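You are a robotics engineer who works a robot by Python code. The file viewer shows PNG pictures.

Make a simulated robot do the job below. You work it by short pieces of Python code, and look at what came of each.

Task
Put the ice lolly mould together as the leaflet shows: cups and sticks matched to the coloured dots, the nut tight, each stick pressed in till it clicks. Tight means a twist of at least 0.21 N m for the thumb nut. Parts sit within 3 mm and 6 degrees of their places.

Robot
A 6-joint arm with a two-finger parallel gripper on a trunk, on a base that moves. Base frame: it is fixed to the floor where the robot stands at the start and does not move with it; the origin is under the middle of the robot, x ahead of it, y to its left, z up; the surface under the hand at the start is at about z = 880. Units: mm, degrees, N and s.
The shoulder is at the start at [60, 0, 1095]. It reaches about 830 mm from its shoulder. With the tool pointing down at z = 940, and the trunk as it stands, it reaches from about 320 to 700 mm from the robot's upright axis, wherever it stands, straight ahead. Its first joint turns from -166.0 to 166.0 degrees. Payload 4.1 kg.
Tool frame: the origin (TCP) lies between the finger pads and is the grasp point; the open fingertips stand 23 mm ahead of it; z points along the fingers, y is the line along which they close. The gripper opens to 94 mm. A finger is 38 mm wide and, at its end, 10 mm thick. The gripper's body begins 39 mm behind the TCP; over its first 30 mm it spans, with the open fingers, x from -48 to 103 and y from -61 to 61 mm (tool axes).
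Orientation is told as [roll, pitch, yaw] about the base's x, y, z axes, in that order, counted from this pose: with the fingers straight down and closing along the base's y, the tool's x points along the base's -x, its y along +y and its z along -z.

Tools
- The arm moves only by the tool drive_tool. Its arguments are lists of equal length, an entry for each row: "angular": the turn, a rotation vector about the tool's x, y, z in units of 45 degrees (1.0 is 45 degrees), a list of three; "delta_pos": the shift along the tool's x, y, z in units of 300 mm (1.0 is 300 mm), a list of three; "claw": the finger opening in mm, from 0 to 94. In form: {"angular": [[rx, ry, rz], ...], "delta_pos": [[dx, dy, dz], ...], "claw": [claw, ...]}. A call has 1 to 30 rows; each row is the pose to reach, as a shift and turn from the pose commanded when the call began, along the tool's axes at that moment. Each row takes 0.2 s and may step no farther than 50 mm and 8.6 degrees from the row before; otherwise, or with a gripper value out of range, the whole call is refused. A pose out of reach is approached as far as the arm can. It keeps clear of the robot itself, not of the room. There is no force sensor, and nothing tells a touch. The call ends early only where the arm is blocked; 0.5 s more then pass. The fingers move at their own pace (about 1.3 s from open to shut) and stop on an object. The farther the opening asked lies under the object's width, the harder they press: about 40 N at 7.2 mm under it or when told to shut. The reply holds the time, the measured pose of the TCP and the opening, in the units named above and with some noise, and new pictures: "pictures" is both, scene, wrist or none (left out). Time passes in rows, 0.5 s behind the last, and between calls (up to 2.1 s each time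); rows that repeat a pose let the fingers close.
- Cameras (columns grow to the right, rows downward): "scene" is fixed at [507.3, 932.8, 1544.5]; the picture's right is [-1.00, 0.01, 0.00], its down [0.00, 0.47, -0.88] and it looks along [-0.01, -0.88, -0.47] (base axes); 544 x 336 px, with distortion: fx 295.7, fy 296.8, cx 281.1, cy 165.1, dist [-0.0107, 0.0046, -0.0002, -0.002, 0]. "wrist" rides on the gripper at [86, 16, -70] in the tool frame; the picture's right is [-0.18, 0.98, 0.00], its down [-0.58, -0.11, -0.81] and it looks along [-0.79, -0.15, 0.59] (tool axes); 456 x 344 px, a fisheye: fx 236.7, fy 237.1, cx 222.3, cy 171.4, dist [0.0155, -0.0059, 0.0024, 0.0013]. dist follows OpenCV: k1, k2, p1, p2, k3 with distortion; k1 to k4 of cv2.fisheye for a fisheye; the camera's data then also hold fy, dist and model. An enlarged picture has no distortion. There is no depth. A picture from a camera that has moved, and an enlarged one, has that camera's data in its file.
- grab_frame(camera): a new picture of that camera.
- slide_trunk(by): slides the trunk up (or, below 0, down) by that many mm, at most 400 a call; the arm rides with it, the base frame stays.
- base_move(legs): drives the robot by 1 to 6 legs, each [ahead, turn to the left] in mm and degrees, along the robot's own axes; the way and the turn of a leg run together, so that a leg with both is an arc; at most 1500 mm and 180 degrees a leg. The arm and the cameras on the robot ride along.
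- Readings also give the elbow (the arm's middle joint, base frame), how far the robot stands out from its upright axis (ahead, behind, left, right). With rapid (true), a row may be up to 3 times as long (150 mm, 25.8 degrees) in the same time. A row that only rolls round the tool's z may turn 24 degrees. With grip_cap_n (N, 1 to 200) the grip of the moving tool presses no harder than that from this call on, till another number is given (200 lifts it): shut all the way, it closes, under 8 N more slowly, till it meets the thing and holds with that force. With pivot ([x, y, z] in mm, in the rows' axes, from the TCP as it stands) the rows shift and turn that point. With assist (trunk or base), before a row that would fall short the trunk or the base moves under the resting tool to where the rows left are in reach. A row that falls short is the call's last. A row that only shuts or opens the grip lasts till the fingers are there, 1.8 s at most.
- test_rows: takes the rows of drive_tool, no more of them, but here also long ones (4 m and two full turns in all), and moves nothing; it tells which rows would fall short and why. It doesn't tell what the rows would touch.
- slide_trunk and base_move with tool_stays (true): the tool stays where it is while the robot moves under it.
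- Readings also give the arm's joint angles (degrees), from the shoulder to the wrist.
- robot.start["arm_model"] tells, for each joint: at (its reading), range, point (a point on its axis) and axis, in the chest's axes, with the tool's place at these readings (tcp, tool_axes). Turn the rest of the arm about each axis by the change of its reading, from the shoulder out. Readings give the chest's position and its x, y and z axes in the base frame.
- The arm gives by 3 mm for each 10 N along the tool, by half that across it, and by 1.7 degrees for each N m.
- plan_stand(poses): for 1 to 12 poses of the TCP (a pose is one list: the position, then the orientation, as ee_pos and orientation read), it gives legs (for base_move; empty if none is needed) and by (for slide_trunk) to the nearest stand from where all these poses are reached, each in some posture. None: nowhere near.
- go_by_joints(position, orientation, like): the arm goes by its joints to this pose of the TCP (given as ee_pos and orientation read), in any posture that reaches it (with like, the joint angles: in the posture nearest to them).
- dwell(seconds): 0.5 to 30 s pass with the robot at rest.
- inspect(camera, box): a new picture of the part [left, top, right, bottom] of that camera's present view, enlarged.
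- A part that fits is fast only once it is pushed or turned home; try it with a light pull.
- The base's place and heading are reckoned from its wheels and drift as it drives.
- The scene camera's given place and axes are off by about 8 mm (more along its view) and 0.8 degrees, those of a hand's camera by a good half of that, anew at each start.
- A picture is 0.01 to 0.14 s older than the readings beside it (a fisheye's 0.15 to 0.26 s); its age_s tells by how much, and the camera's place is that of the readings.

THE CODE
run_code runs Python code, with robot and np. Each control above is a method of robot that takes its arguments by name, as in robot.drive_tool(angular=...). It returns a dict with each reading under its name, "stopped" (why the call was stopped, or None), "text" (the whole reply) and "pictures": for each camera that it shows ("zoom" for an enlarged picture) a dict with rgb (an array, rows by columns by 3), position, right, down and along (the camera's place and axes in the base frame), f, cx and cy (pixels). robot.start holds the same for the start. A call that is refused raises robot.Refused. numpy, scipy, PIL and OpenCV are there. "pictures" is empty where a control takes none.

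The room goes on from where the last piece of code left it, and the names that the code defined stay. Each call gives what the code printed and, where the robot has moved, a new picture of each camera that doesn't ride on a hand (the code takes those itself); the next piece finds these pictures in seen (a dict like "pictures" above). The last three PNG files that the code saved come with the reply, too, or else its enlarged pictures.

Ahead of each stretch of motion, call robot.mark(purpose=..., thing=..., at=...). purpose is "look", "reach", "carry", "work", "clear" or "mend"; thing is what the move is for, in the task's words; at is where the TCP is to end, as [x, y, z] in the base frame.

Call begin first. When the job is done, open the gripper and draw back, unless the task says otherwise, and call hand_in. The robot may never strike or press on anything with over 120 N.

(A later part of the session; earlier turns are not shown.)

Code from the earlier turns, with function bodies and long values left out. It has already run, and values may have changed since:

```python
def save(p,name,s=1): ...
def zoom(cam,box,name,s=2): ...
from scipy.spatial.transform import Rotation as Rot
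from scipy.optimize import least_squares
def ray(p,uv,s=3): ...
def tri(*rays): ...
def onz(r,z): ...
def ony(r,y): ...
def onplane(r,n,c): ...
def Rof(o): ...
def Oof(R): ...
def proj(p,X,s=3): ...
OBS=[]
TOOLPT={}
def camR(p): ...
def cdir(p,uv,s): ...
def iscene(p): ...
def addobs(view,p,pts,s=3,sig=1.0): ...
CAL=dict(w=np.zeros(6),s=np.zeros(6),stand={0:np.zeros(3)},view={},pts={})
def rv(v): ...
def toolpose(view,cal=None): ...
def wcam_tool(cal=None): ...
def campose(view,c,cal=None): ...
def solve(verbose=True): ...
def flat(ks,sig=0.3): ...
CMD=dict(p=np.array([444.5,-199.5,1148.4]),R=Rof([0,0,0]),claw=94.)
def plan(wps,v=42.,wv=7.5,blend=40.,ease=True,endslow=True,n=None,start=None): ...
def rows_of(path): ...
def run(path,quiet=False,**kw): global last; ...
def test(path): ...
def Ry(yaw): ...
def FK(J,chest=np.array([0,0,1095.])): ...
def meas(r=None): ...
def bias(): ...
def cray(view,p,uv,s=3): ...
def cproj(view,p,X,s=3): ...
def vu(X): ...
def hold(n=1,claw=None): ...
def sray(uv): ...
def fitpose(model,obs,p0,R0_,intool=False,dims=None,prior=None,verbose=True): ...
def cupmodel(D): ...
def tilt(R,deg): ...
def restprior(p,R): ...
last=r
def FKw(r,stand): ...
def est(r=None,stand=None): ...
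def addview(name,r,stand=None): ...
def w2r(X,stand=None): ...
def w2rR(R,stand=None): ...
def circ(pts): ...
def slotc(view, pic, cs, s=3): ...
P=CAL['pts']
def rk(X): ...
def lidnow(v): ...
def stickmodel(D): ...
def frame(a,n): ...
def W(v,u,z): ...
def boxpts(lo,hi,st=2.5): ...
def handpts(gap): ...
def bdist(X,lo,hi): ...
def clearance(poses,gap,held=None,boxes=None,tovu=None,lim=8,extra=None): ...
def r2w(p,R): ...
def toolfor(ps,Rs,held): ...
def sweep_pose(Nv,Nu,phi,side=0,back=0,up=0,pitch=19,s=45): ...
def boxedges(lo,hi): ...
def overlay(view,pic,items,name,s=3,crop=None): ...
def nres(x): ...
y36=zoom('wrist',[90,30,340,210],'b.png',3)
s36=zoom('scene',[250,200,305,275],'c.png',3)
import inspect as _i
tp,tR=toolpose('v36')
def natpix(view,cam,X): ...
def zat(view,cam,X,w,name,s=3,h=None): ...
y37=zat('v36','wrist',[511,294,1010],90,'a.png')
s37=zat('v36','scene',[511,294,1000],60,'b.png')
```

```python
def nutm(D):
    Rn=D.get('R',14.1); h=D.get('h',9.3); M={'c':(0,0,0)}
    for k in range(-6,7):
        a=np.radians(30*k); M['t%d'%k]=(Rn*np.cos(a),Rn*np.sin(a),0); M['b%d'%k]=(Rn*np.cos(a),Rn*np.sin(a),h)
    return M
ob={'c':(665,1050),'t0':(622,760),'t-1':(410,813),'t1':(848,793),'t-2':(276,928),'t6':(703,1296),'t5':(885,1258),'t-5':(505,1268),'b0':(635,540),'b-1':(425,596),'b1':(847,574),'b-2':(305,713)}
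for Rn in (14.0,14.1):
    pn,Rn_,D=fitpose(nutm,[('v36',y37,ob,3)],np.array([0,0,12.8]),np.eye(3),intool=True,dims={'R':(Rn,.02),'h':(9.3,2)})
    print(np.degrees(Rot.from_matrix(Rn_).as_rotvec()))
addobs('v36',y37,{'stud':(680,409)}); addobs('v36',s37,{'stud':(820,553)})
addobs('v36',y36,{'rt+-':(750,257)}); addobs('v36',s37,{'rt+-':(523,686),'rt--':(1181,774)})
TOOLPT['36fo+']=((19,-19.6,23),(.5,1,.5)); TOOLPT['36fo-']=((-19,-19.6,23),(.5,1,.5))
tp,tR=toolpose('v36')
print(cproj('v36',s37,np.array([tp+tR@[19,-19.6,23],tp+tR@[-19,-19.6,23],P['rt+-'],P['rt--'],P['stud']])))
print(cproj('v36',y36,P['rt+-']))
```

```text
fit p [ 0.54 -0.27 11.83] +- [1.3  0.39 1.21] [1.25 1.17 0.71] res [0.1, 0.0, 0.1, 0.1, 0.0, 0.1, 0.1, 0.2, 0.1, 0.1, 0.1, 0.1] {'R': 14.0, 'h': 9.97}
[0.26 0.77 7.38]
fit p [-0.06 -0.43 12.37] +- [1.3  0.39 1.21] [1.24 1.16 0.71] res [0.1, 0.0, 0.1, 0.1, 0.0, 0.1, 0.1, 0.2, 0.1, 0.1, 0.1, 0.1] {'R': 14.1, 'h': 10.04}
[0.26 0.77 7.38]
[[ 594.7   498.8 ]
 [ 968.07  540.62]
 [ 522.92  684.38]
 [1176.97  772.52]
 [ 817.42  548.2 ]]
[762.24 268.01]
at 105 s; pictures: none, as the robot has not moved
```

```python
def refine(view,obs,toolpts={},pts={},sp=1.0,sr=.15,verbose=True):
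    """obs: list of (pic,{key:uv},s). fit view offset with the world points fixed"""
    def res(x,only=False):
        CAL['view'][view]=x; tp,tR=toolpose(view); out=[]
        for pic,d,s in obs:
            for k,uv in d.items():
                X=tp+tR@np.array(toolpts[k],float) if k in toolpts else np.array(pts[k] if k in pts else P[k],float)
                o,dd=cray(view,pic,uv,s); q=X-o; out.append((q-dd*(q@dd))/.35)
        if only: return out
        return np.concatenate(out+[x[:3]/sp,x[3:]/np.radians(sr)])
    sol=least_squares(res,np.zeros(6),loss='soft_l1',f_scale=2,x_scale=[1,1,1,.003,.003,.003]); e=[round(float(np.linalg.norm(a))*.35,1) for a in res(sol.x,True)]
    if verbose: print('view off',sol.x[:3],np.degrees(sol.x[3:]),'res',e)
    return toolpose(view)
del OBS[-5:]
addobs('v36',s37,{'stud':(820,553)})
Pl={'stud':tri(cray('v36',s37,(820,553)))[0] if False else P['stud']}
tp,tR=refine('v36',[(y37,{'stud':(680,409)},3),(y36,{'rt+-':(750,257)},3),(s37,{'fa':(596,511),'fb':(980,550)},3)],toolpts={'fa':(19,-19.6,23),'fb':(-19,-19.6,23)})
print(tp,Oof(tR))
st,e=tri(cray('v36',y37,(680,409)),cray('v36',s37,(820,553))); print('stud',st,e,'in tool',tR.T@(st-tp))
print('nut bottom',tp+tR@[0.2,-.35,26.5])
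```

```text
view off [-1.41 -0.24 -1.01] [-0.13  0.12 -0.1 ] res [1.4, 0.6, 1.4, 0.4]
[ 509.88  294.3  1037.2 ] [ -0.06  -0.21 169.62]
stud [511.46 294.05 993.39] [0.7, 0.7] in tool [ 1.76  0.   43.8 ]
nut bottom [ 510.05  294.65 1010.7 ]
at 105 s; pictures: none, as the robot has not moved
```

```python
CAL['view']['v36']=np.zeros(6); tp,tR=toolpose('v36')
print(cproj('v36',y37,np.array([tp+tR@q for q in [(18.7,12.9,22.9),(18.7,-12.9,22.9),(0,0,12.3)]])))
o,d=cray('v36',y37,(680,409)); o=tR.T@(o-tp); d=tR.T@d
for z in (43,44,45,46): print(z,o+d*(z-o[2])/d[2])
for k,uv in {'g':(359.5,658.7)}.items():
    print(rk(onz(cray('v36',y36,uv),976.3)))
print(rk(onz(cray('v36',s36,(777,609)),976.3)),rk(onz(cray('v36',s36,(716,809)),976.3)),rk(P['stud']))
```

```text
[[ 956.53  362.05]
 [ 173.13  478.7 ]
 [ 676.73 1051.68]]
43 [ 3.08 -0.12 43.  ]
44 [ 2.31 -0.33 44.  ]
45 [ 1.54 -0.53 45.  ]
46 [ 0.78 -0.73 46.  ]
[  2.03 -53.32 976.3 ]
[ -0.42 -53.31 976.3 ] [ -0.41   0.59 976.3 ] [   0.22 -103.2   994.42]
at 105 s; pictures: none, as the robot has not moved
```

```python
y38=zat('v36','wrist',rc_+0 if False else [525,370,976],90,'a.png')
y39=zat('v36','wrist',[540,285,965],90,'b.png')
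s38=zat('v36','scene',[525,360,976],60,'c.png')
```

```text
at 105 s; pictures: a.png, b.png, c.png
```

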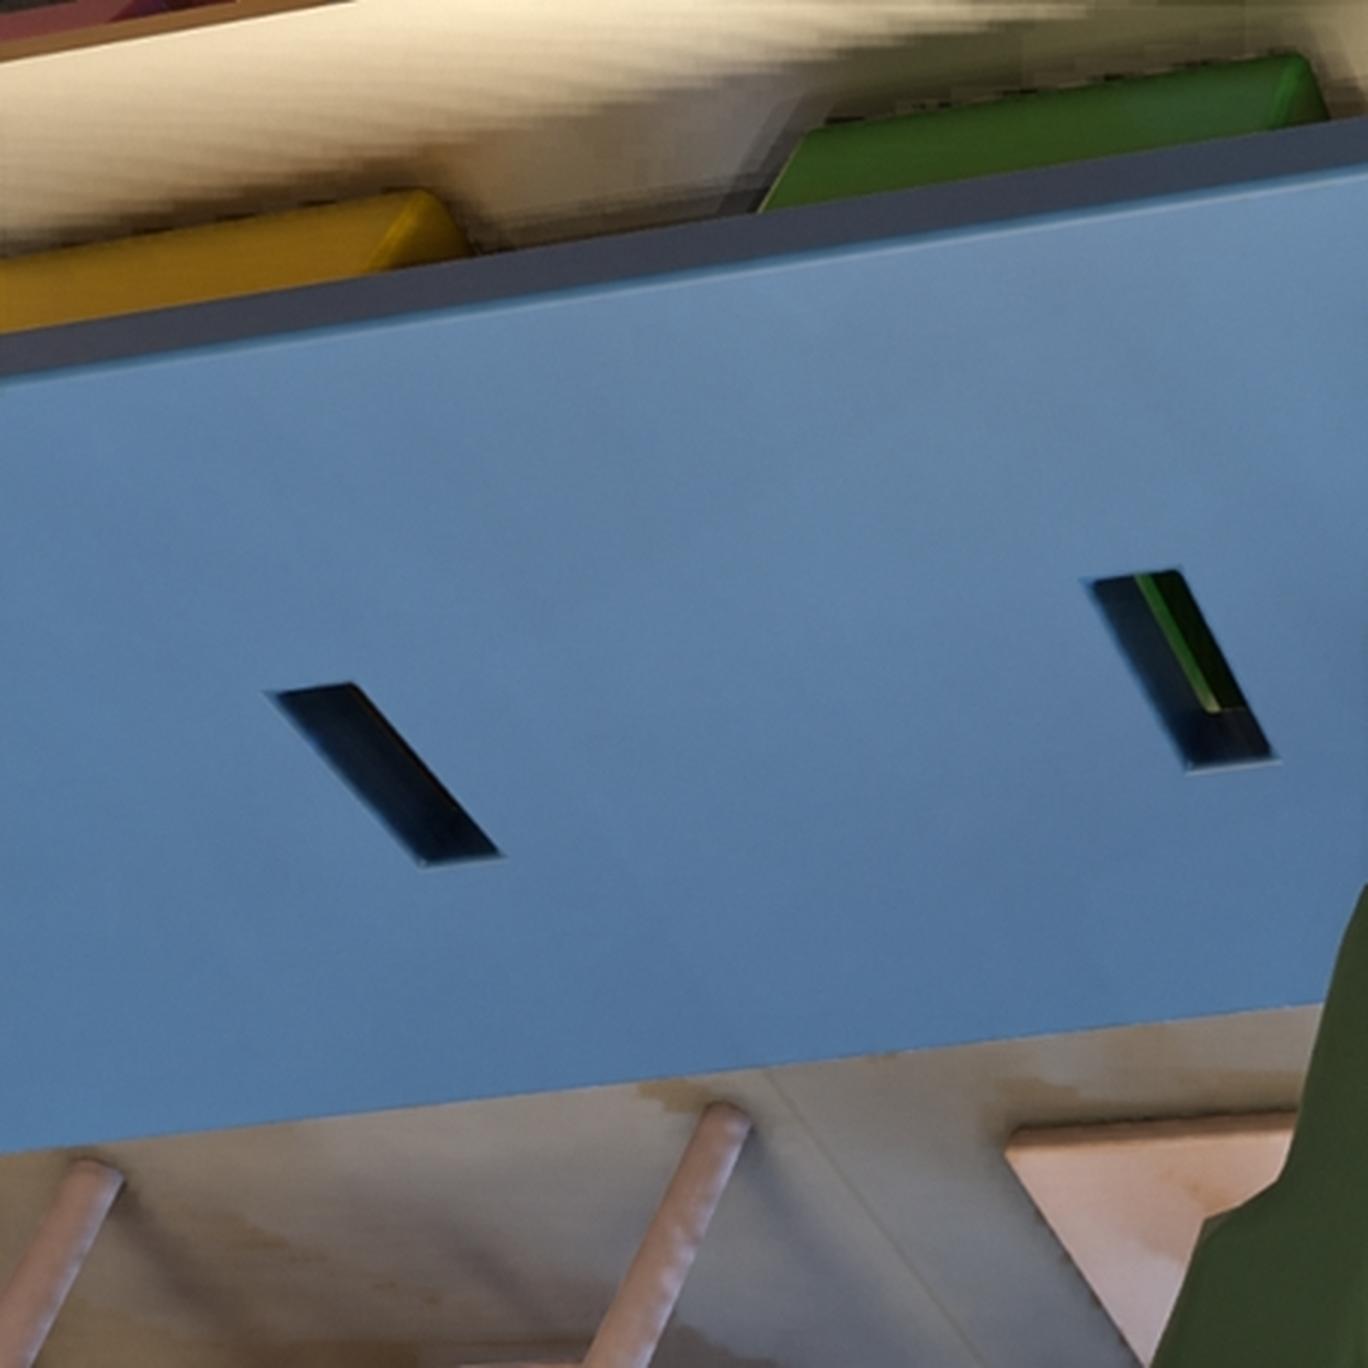

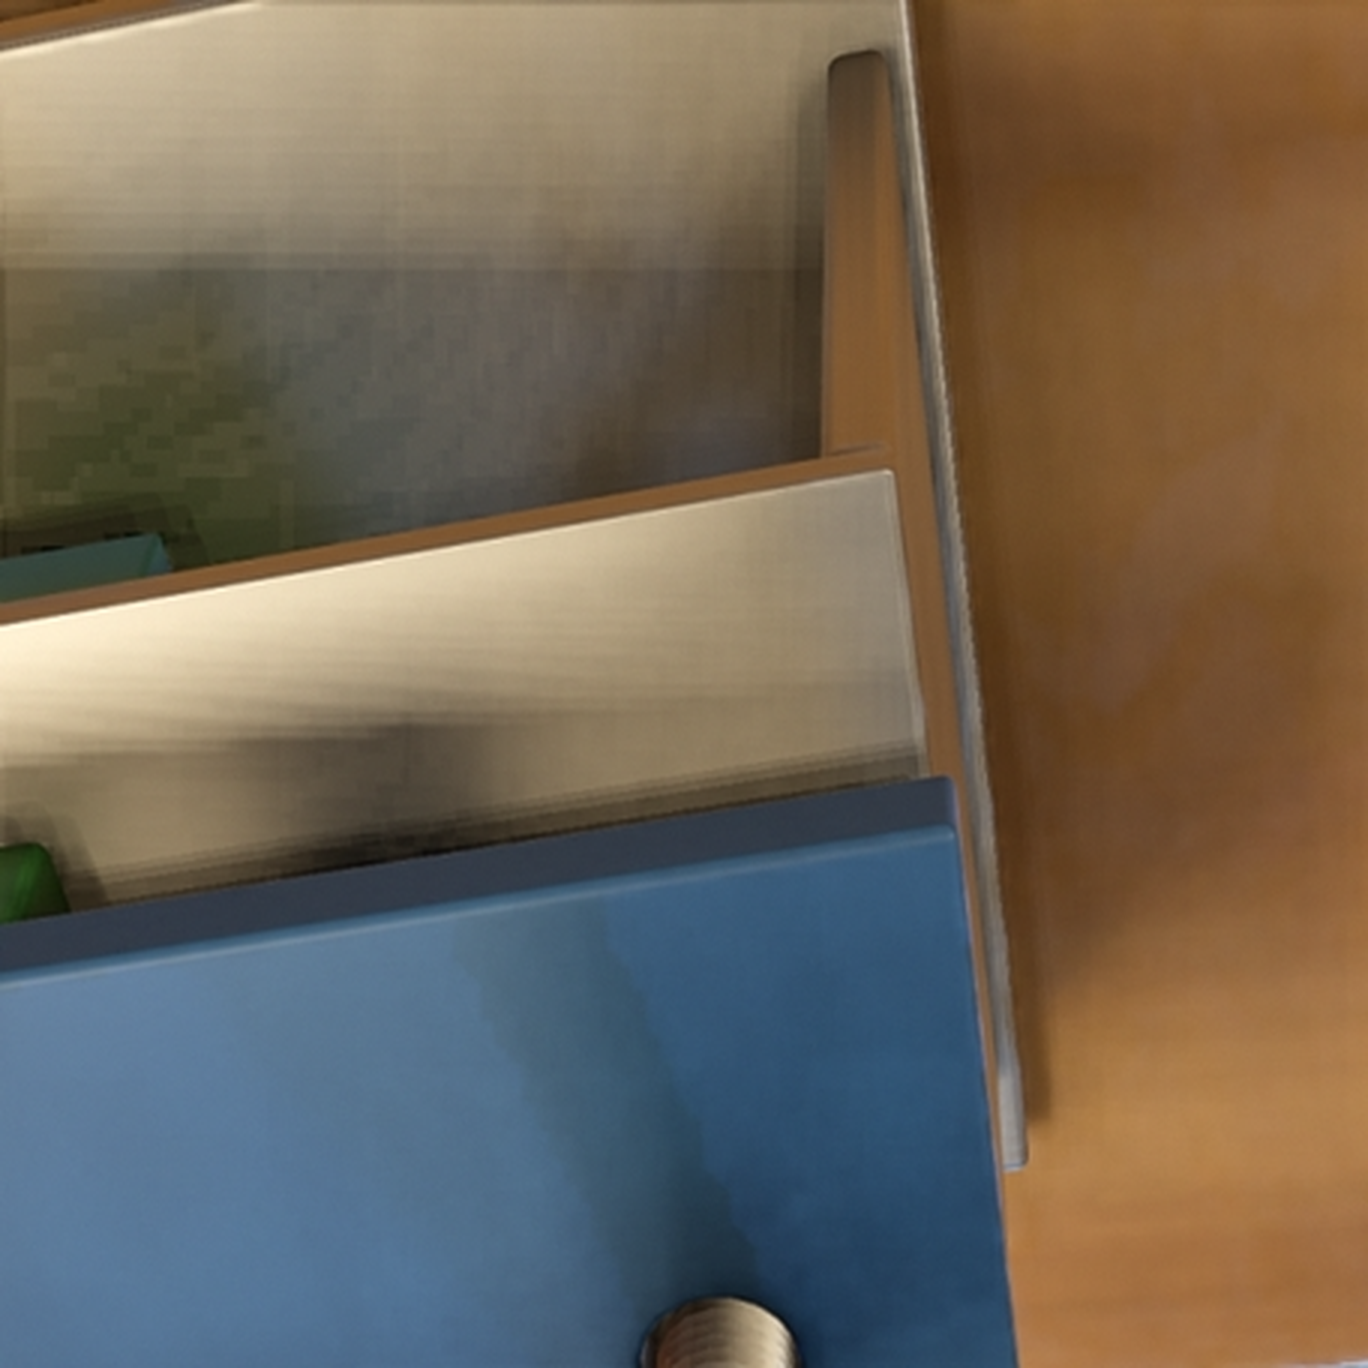

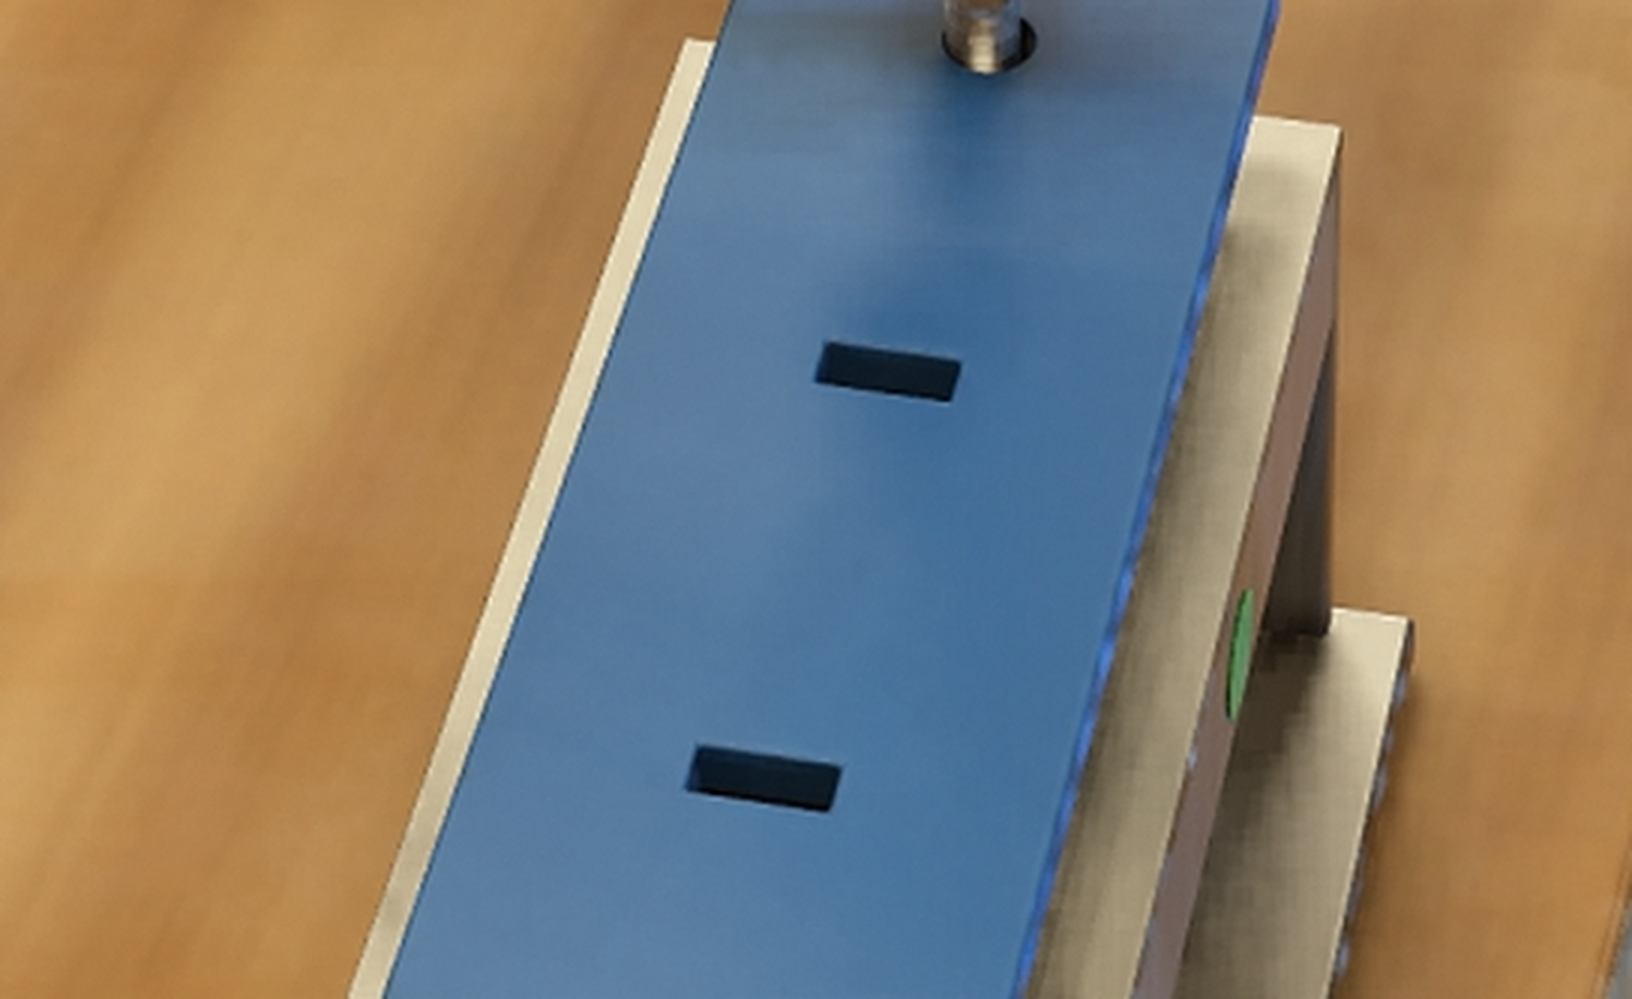

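```python
wy={'G++':(1083,578),'G+-':(1180,568),'G--':(1278,762),'G-+':(1186,771),'Y++':(266,692),'Y+-':(355,682),'Y--':(505,857),'Y-+':(424,867)}
sy={'G+-':(826,340),'G--':(962,360),'G-+':(950,403),'G++':(812,382),'Y+-':(697,744),'Y--':(843,766),'Y-+':(831,812),'Y++':(684,790)}
for k in wy:
    X,e=tri(cray('v36',y38,wy[k]),cray('v36',s38,sy[k])); print(k,rk(X),e, rk(onz(cray('v36',y38,wy[k]),976.3))[:2], rk(onz(cray('v36',s38,sy[k]),976.3))[:2])
for k,a,b in [('lid',(955,826),(604,549)),('rt',(893,470),(523,686))]:
    X,e=tri(cray('v36',y39,a),cray('v36',s37,b)); print(k,rk(X),e)
print(rk(P['rt+-']), CAL['w'][:3],np.degrees(CAL['w'][3:]),CAL['stand'])
print({v:np.round(CAL['view'][v][:3],1) for v in CAL['view']})
print([(o[0],o[1]) for o in OBS if o[2]=='stud'])
```

```text
G++ [  7.29 -50.32 975.72] [1.0, 1.0] [  8.7  -50.32] [  6.33 -50.48]
G+- [  7.15 -56.27 975.76] [1.0, 1.0] [  8.49 -56.23] [  6.26 -56.46]
G-- [ -6.88 -56.13 975.8 ] [0.9, 0.9] [ -5.57 -56.1 ] [ -7.65 -56.37]
G-+ [ -6.83 -50.08 975.74] [1.0, 1.0] [ -5.36 -50.08] [ -7.71 -50.32]
Y++ [  7.26   3.39 975.51] [0.9, 0.9] [8.67 2.85] [6.27 3.61]
Y+- [  7.25  -2.48 975.48] [0.8, 0.8] [ 8.51 -3.05] [ 6.41 -2.14]
Y-- [ -6.77  -2.42 975.44] [0.8, 0.8] [-5.28 -3.03] [-7.66 -2.16]
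Y-+ [ -6.82   3.39 975.47] [1.0, 1.0] [-5.25  2.79] [-7.8   3.55]
lid [  27.8  -118.69  976.  ] [1.0, 1.0]
rt [  36.56 -116.91  957.21] [0.8, 0.8]
[  35.99 -117.77  957.23] [-0.76  5.8   5.54] [-0.33  0.48 -0.44] {0: array([0., 0., 0.]), 1: array([ 1.11,  0.92, -0.  ])}
{'v0': array([ 0.3,  0.3, -0.4]), 'v1': array([-0.3, -0.2,  0.5]), 'v6': array([-0.1,  0.2, -0.5]), 'v13': array([0. , 0. , 0.1]), 'v15': array([-0.2,  0.1, -0.1]), 'v2': array([ 0., -0.,  0.]), 'v3': array([ 0. , -0.1,  0. ]), 'v8': array([ 0. , -0.2,  0. ]), 'v18': array([ 0.1, -0.2,  0.2]), 'v20': array([0.1, 0.1, 0. ]), 'v22': array([-0.1,  0. , -0. ]), 'v23': array([-0., -0.,  0.]), 'v36': array([0., 0., 0.])}
[('v0', 's'), ('v6', 'w'), ('v13', 'w'), ('v18', 'w'), ('v18', 's'), ('v36', 's')]
at 105 s; pictures: none, as the robot has not moved
```

```python
NX=np.array([509.2,295.3])
robot.mark(purpose='carry',thing='thumb nut',at=[509.2,295.3,1014])
path=plan([([*NX,1021],Ry(204),22)],v=5,wv=8,endslow=False)+[(np.array([*NX,z]),Ry(204),22) for z in (1018.5,1016.5,1015,1014)]
print(len(path),test(path))
r=run(path); addview('v40',r); print(est()[0],Oof(est()[1]))
y40=zat('v40','wrist',[511,294,995],90,'a.png'); s40=zat('v40','scene',[511,294,1000],60,'b.png')
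```

```text
9 every row is in reach
t 107.3 pos [511.8, 296.0, 1020.9] ori [-0.3, 0.1, -155.9] gap 25.3 err [2.6 0.7 6.9] [0.31 0.03 0.1 ] J [-54.2, 35.7, 0.0, 92.4, 0.3, 51.8, -164.7] stopped None
[ 511.74  295.39 1021.06] [  -0.27    0.06 -155.86]
at 107 s; pictures: scene, a.png, b.png
```

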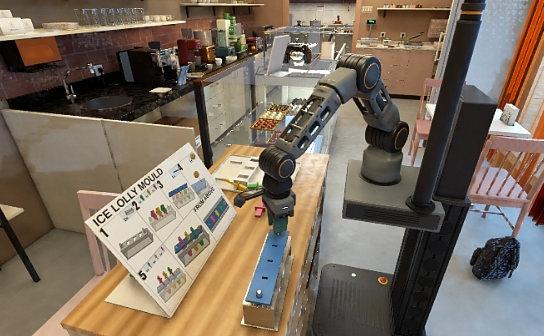

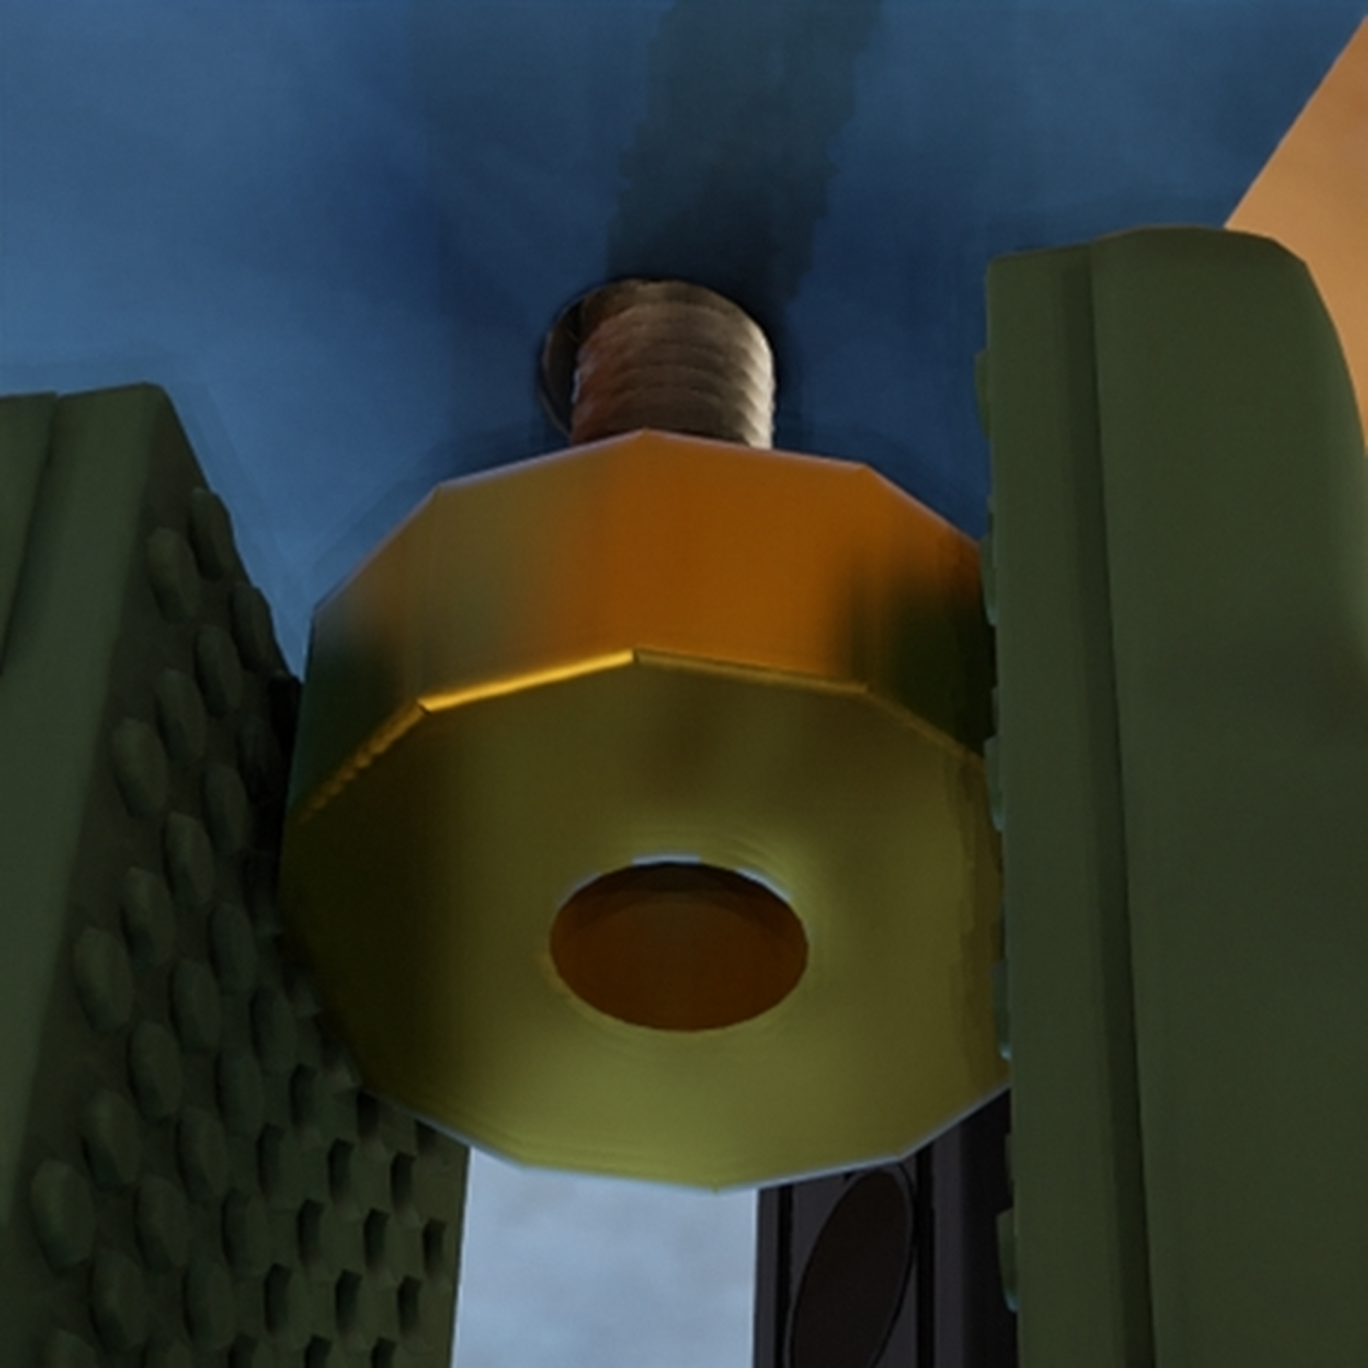

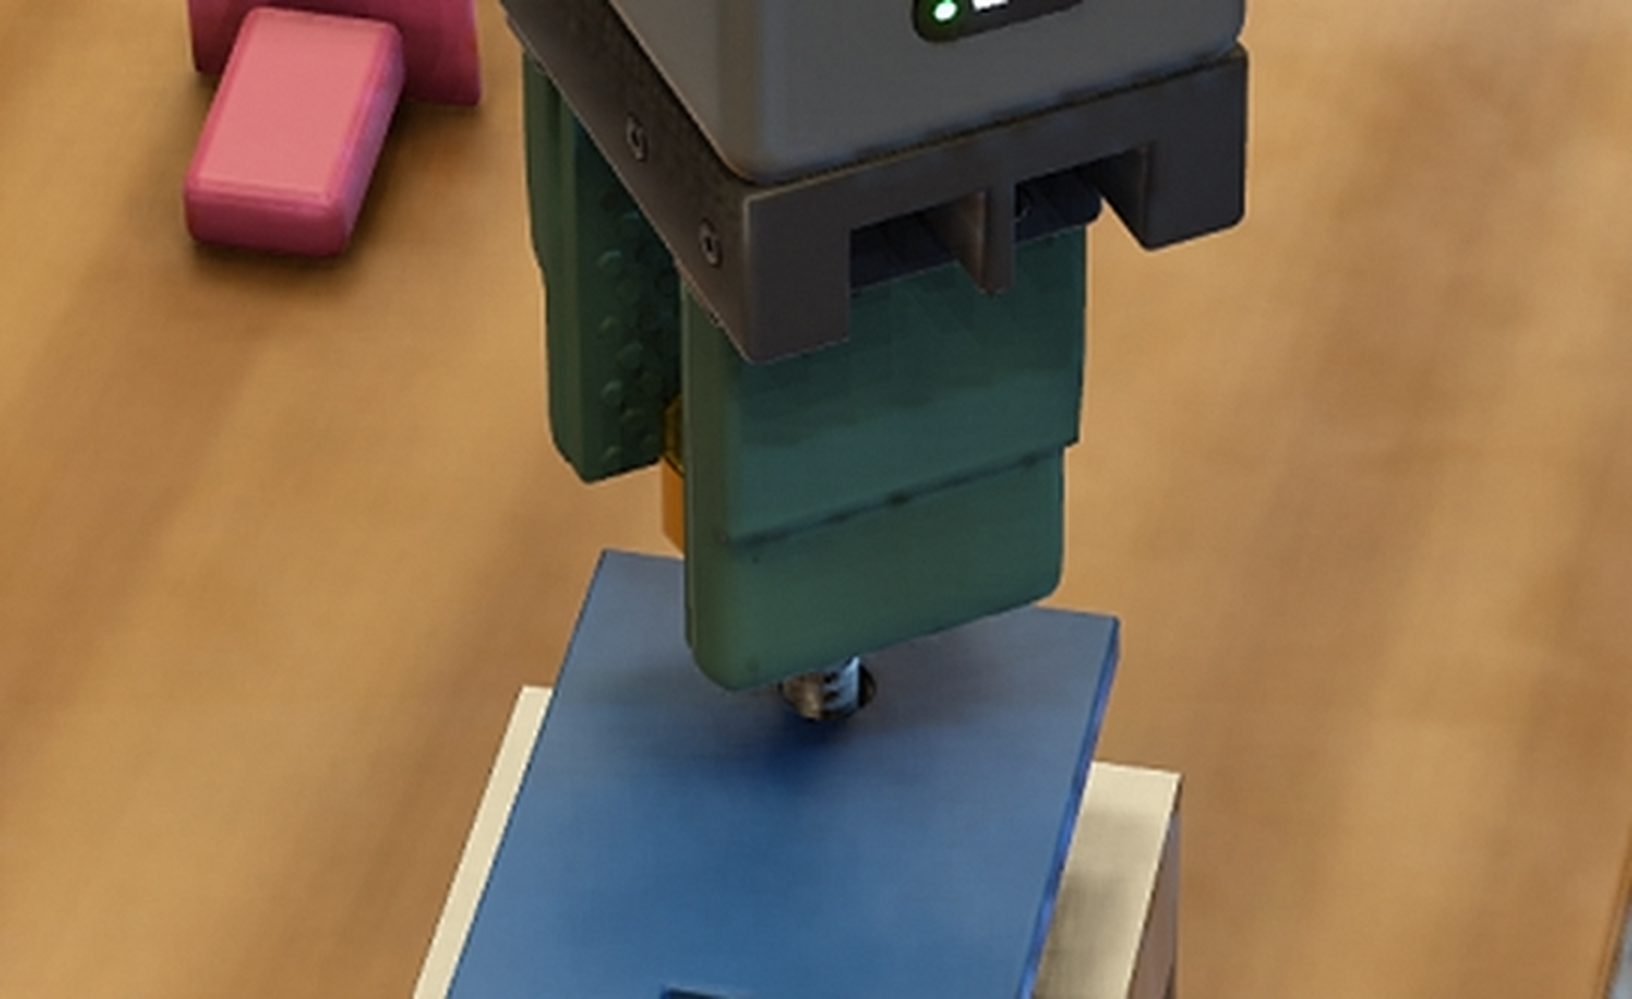

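```python
tp,tR=toolpose('v40'); print(tp)
ob={'c':(678,946),'t0':(635,653),'t-1':(423,708),'t1':(866,688),'t6':(716,1191),'t5':(898,1156),'t-5':(520,1165),'b0':(648,430),'b-1':(437,488),'b1':(862,464),'b-2':(316,606)}
pn,Rn_,D=fitpose(nutm,[('v40',y40,ob,3)],np.array([0,0,12.8]),np.eye(3),intool=True,dims={'R':(14.0,.02),'h':(10,.02)})
print(np.degrees(Rot.from_matrix(Rn_).as_rotvec()))
# stud axis: silhouette midline
for uv in [(674,375),(672,435)]:
    o,d=cray('v40',y40,uv)
    for z in (976,978,980,982): print(uv,z,onz((o,d),z)-tp)
for X in [P['stud']*[1,1,0]+[0,0,z] for z in (976,980)]:
    print(cproj('v40',y40,X))
print(cproj('v40',s40,np.array([tp+tR@q for q in [(19,13.5,23),(-19,-21,23),(19,-21,23),(19,-13.5,23)]])))
```

```text
[ 514.    294.29 1021.06]
fit p [ 0.35 -0.35 11.99] +- [1.05 0.32 1.05] [1.27 1.13 0.71] res [0.1, 0.0, 0.1, 0.0, 0.1, 0.1, 0.1, 0.1, 0.1, 0.1, 0.1] {'R': 14.0, 'h': 10.0}
[0.41 0.88 7.49]
(674, 375) 976 [ -2.87   1.38 -45.06]
(674, 375) 978 [ -1.23   1.62 -43.06]
(674, 375) 980 [  0.41   1.86 -41.06]
(674, 375) 982 [  2.05   2.1  -39.06]
(672, 435) 976 [ -5.94   0.87 -45.06]
(672, 435) 978 [ -4.25   1.12 -43.06]
(672, 435) 980 [ -2.55   1.37 -41.06]
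(672, 435) 982 [ -0.86   1.62 -39.06]
[717.25 382.08]
[714.18 448.12]
[[ 570.23  496.36]
 [1043.7   596.59]
 [ 701.25  701.67]
 [ 672.    655.84]]
at 107 s; pictures: none, as the robot has not moved
```

```python
NX=np.array([506.9,296.25])
robot.mark(purpose='work',thing='thumb nut',at=[*NX,1015.5])
path=[(np.array([508.3,295.7,1016.5]),Ry(202),22),(np.array([*NX,1016.5]),Ry(196),22),(np.array([*NX,1016]),Ry(188),22),(np.array([*NX,1015.5]),Ry(180),22),(np.array([*NX,1015.5]),Ry(174),22)]
r=run(path); addview('v41',r); print(est()[0],Oof(est()[1]))
y41=zat('v41','wrist',[511,294,995],90,'a.png'); s41=zat('v41','scene',[511,294,1000],60,'b.png')
```

```text
t 108.7 pos [508.6, 297.9, 1016.4] ori [0.1, -0.2, 173.9] gap 25.3 err [1.7  1.65 0.9 ] [-0.08  0.21 -0.1 ] J [-54.6, 35.8, 0.0, 92.9, 0.0, 51.4, -133.9] stopped None
[ 508.43  296.61 1017.24] [  0.09  -0.12 173.93]
at 109 s; pictures: scene, a.png, b.png
```

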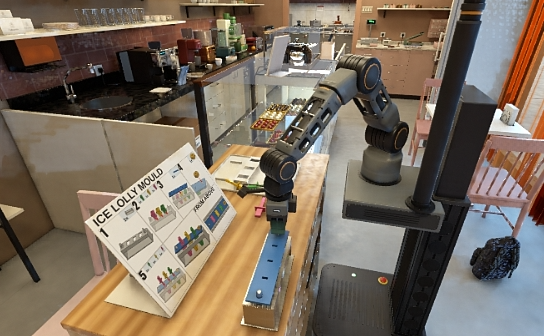

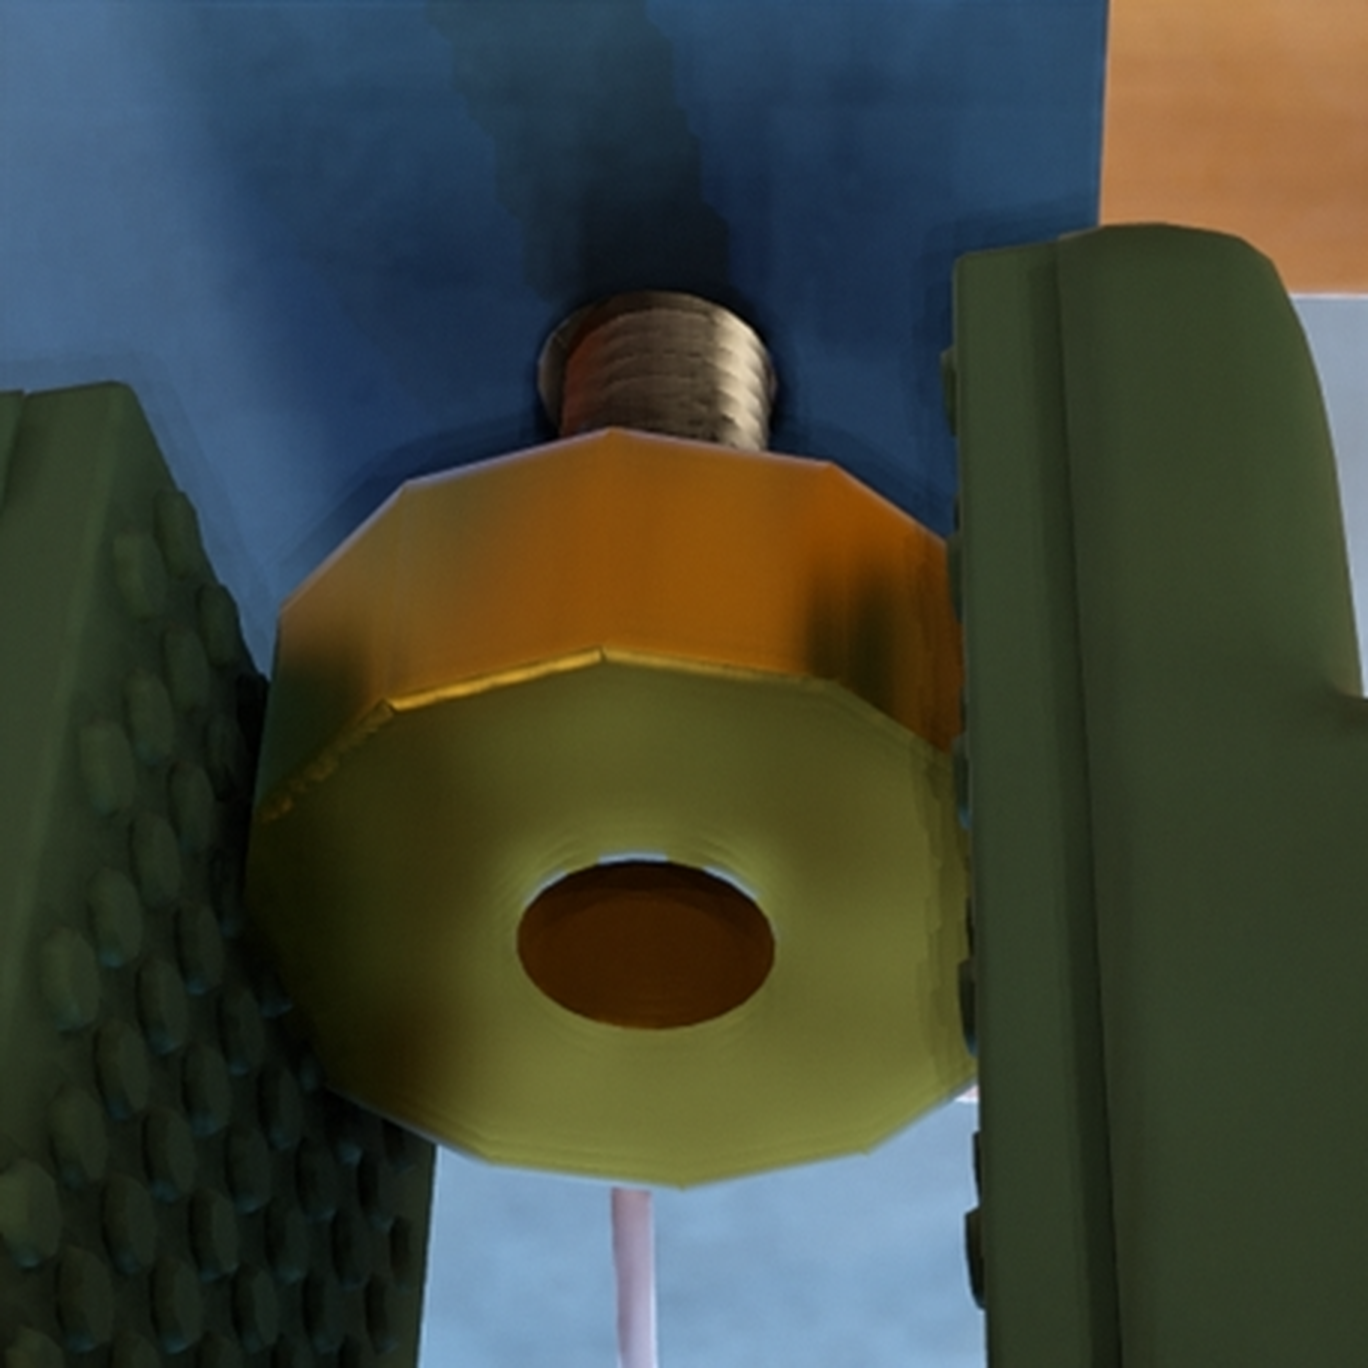

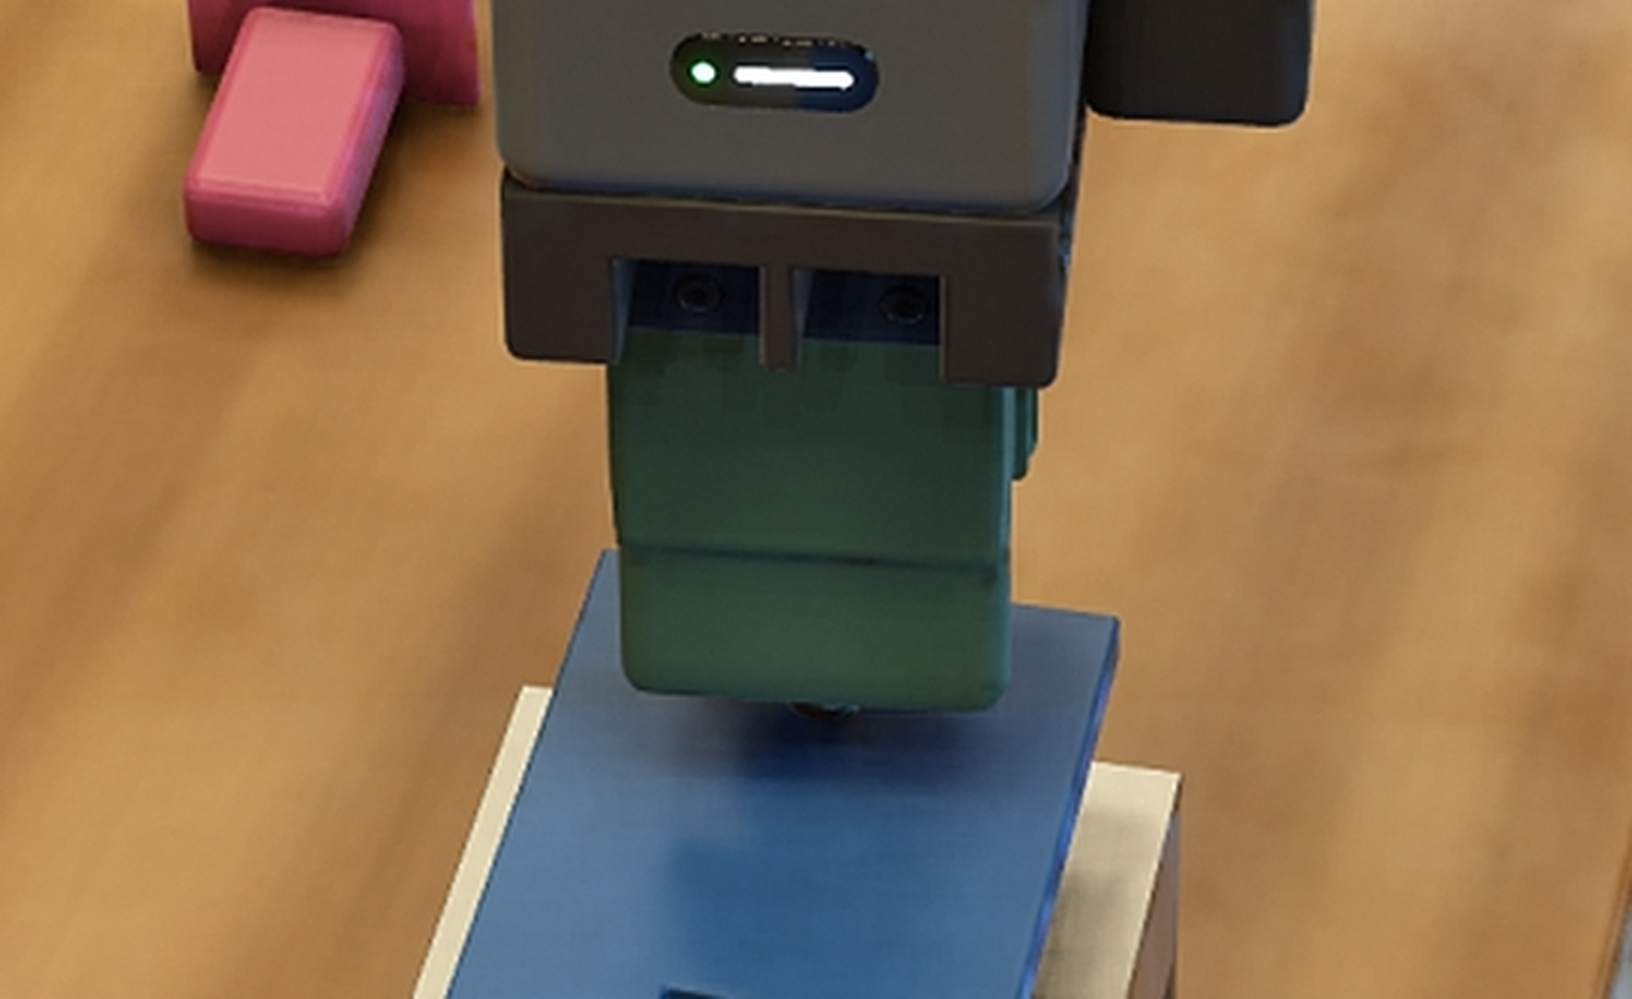

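```python
YAW=174.
def rollrows(seq):
    """seq: list of (xyz,yaw,claw) -> rows"""
    return dict(angular=[[0,0,(YAW-y)/45] for p,y,c in seq],delta_pos=[(CMD['R'].T@(np.array(p,float)-CMD['p'])/300).tolist() for p,y,c in seq],claw=[float(c) for p,y,c in seq])
def roll(seq,quiet=False,**kw):
    global YAW,last
    r=robot.drive_tool(**rollrows(seq),**kw); last=r
    YAW=float(seq[-1][1]); CMD.update(p=np.array(seq[-1][0],float),R=Ry(YAW),claw=seq[-1][2])
    p,R=est(); ye=(Oof(R)[2]-YAW+180)%360-180
    print('t',r['time'],'cmd',CMD['p'],YAW,'est',p,'err',p-CMD['p'],'yawerr',round(ye,2),'gap',r['finger_gap'],'J7',r['joint angles'][-1],r['stopped'] or '')
    if r['stopped']: print(r['text'])
    return r
def yaws(a,b,step=23.5):
    n=1
    while True:
        w=np.ones(n)
        if n>=3: w[0]=.55; w[-1]=.55
        if abs(b-a)*w.max()/w.sum()<=step: break
        n+=1
    return a+(b-a)*np.cumsum(w)/w.sum()
NX=np.array([507.8,296.3])
ys=yaws(174,-124); zs=np.interp(ys,[-124,110,174],[1011.2,1012.5,1015.5])
seq=[([*NX,z],y,22) for y,z in zip(ys,zs)]
print(len(seq)); print(robot.test_rows(**rollrows(seq))['text'])
```

```text
14
every row is in reach
at 109 s; pictures: scene
```

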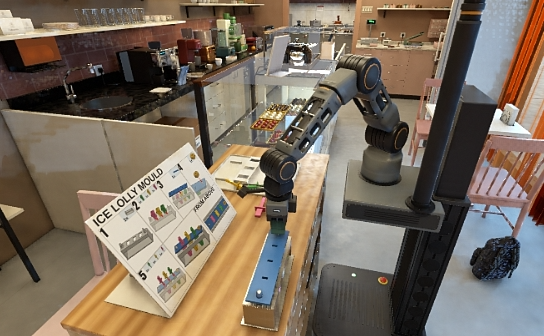

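```python
robot.mark(purpose='work',thing='thumb nut',at=[*NX,1011.2])
try:
    r=roll(seq); addview('v42',r)
    y42=zat('v42','wrist',[511,294,992],90,'a.png'); s42=zat('v42','scene',[511,294,1000],60,'b.png')
except robot.Refused as e: print('REF',e)
```

```text
t 111.9 cmd [ 507.8  296.3 1011.2] -124.0 est [ 508.21  296.18 1012.02] err [ 0.41 -0.12  0.82] yawerr 0.25 gap 25.3 J7 163.7
at 112 s; pictures: scene, a.png, b.png
```

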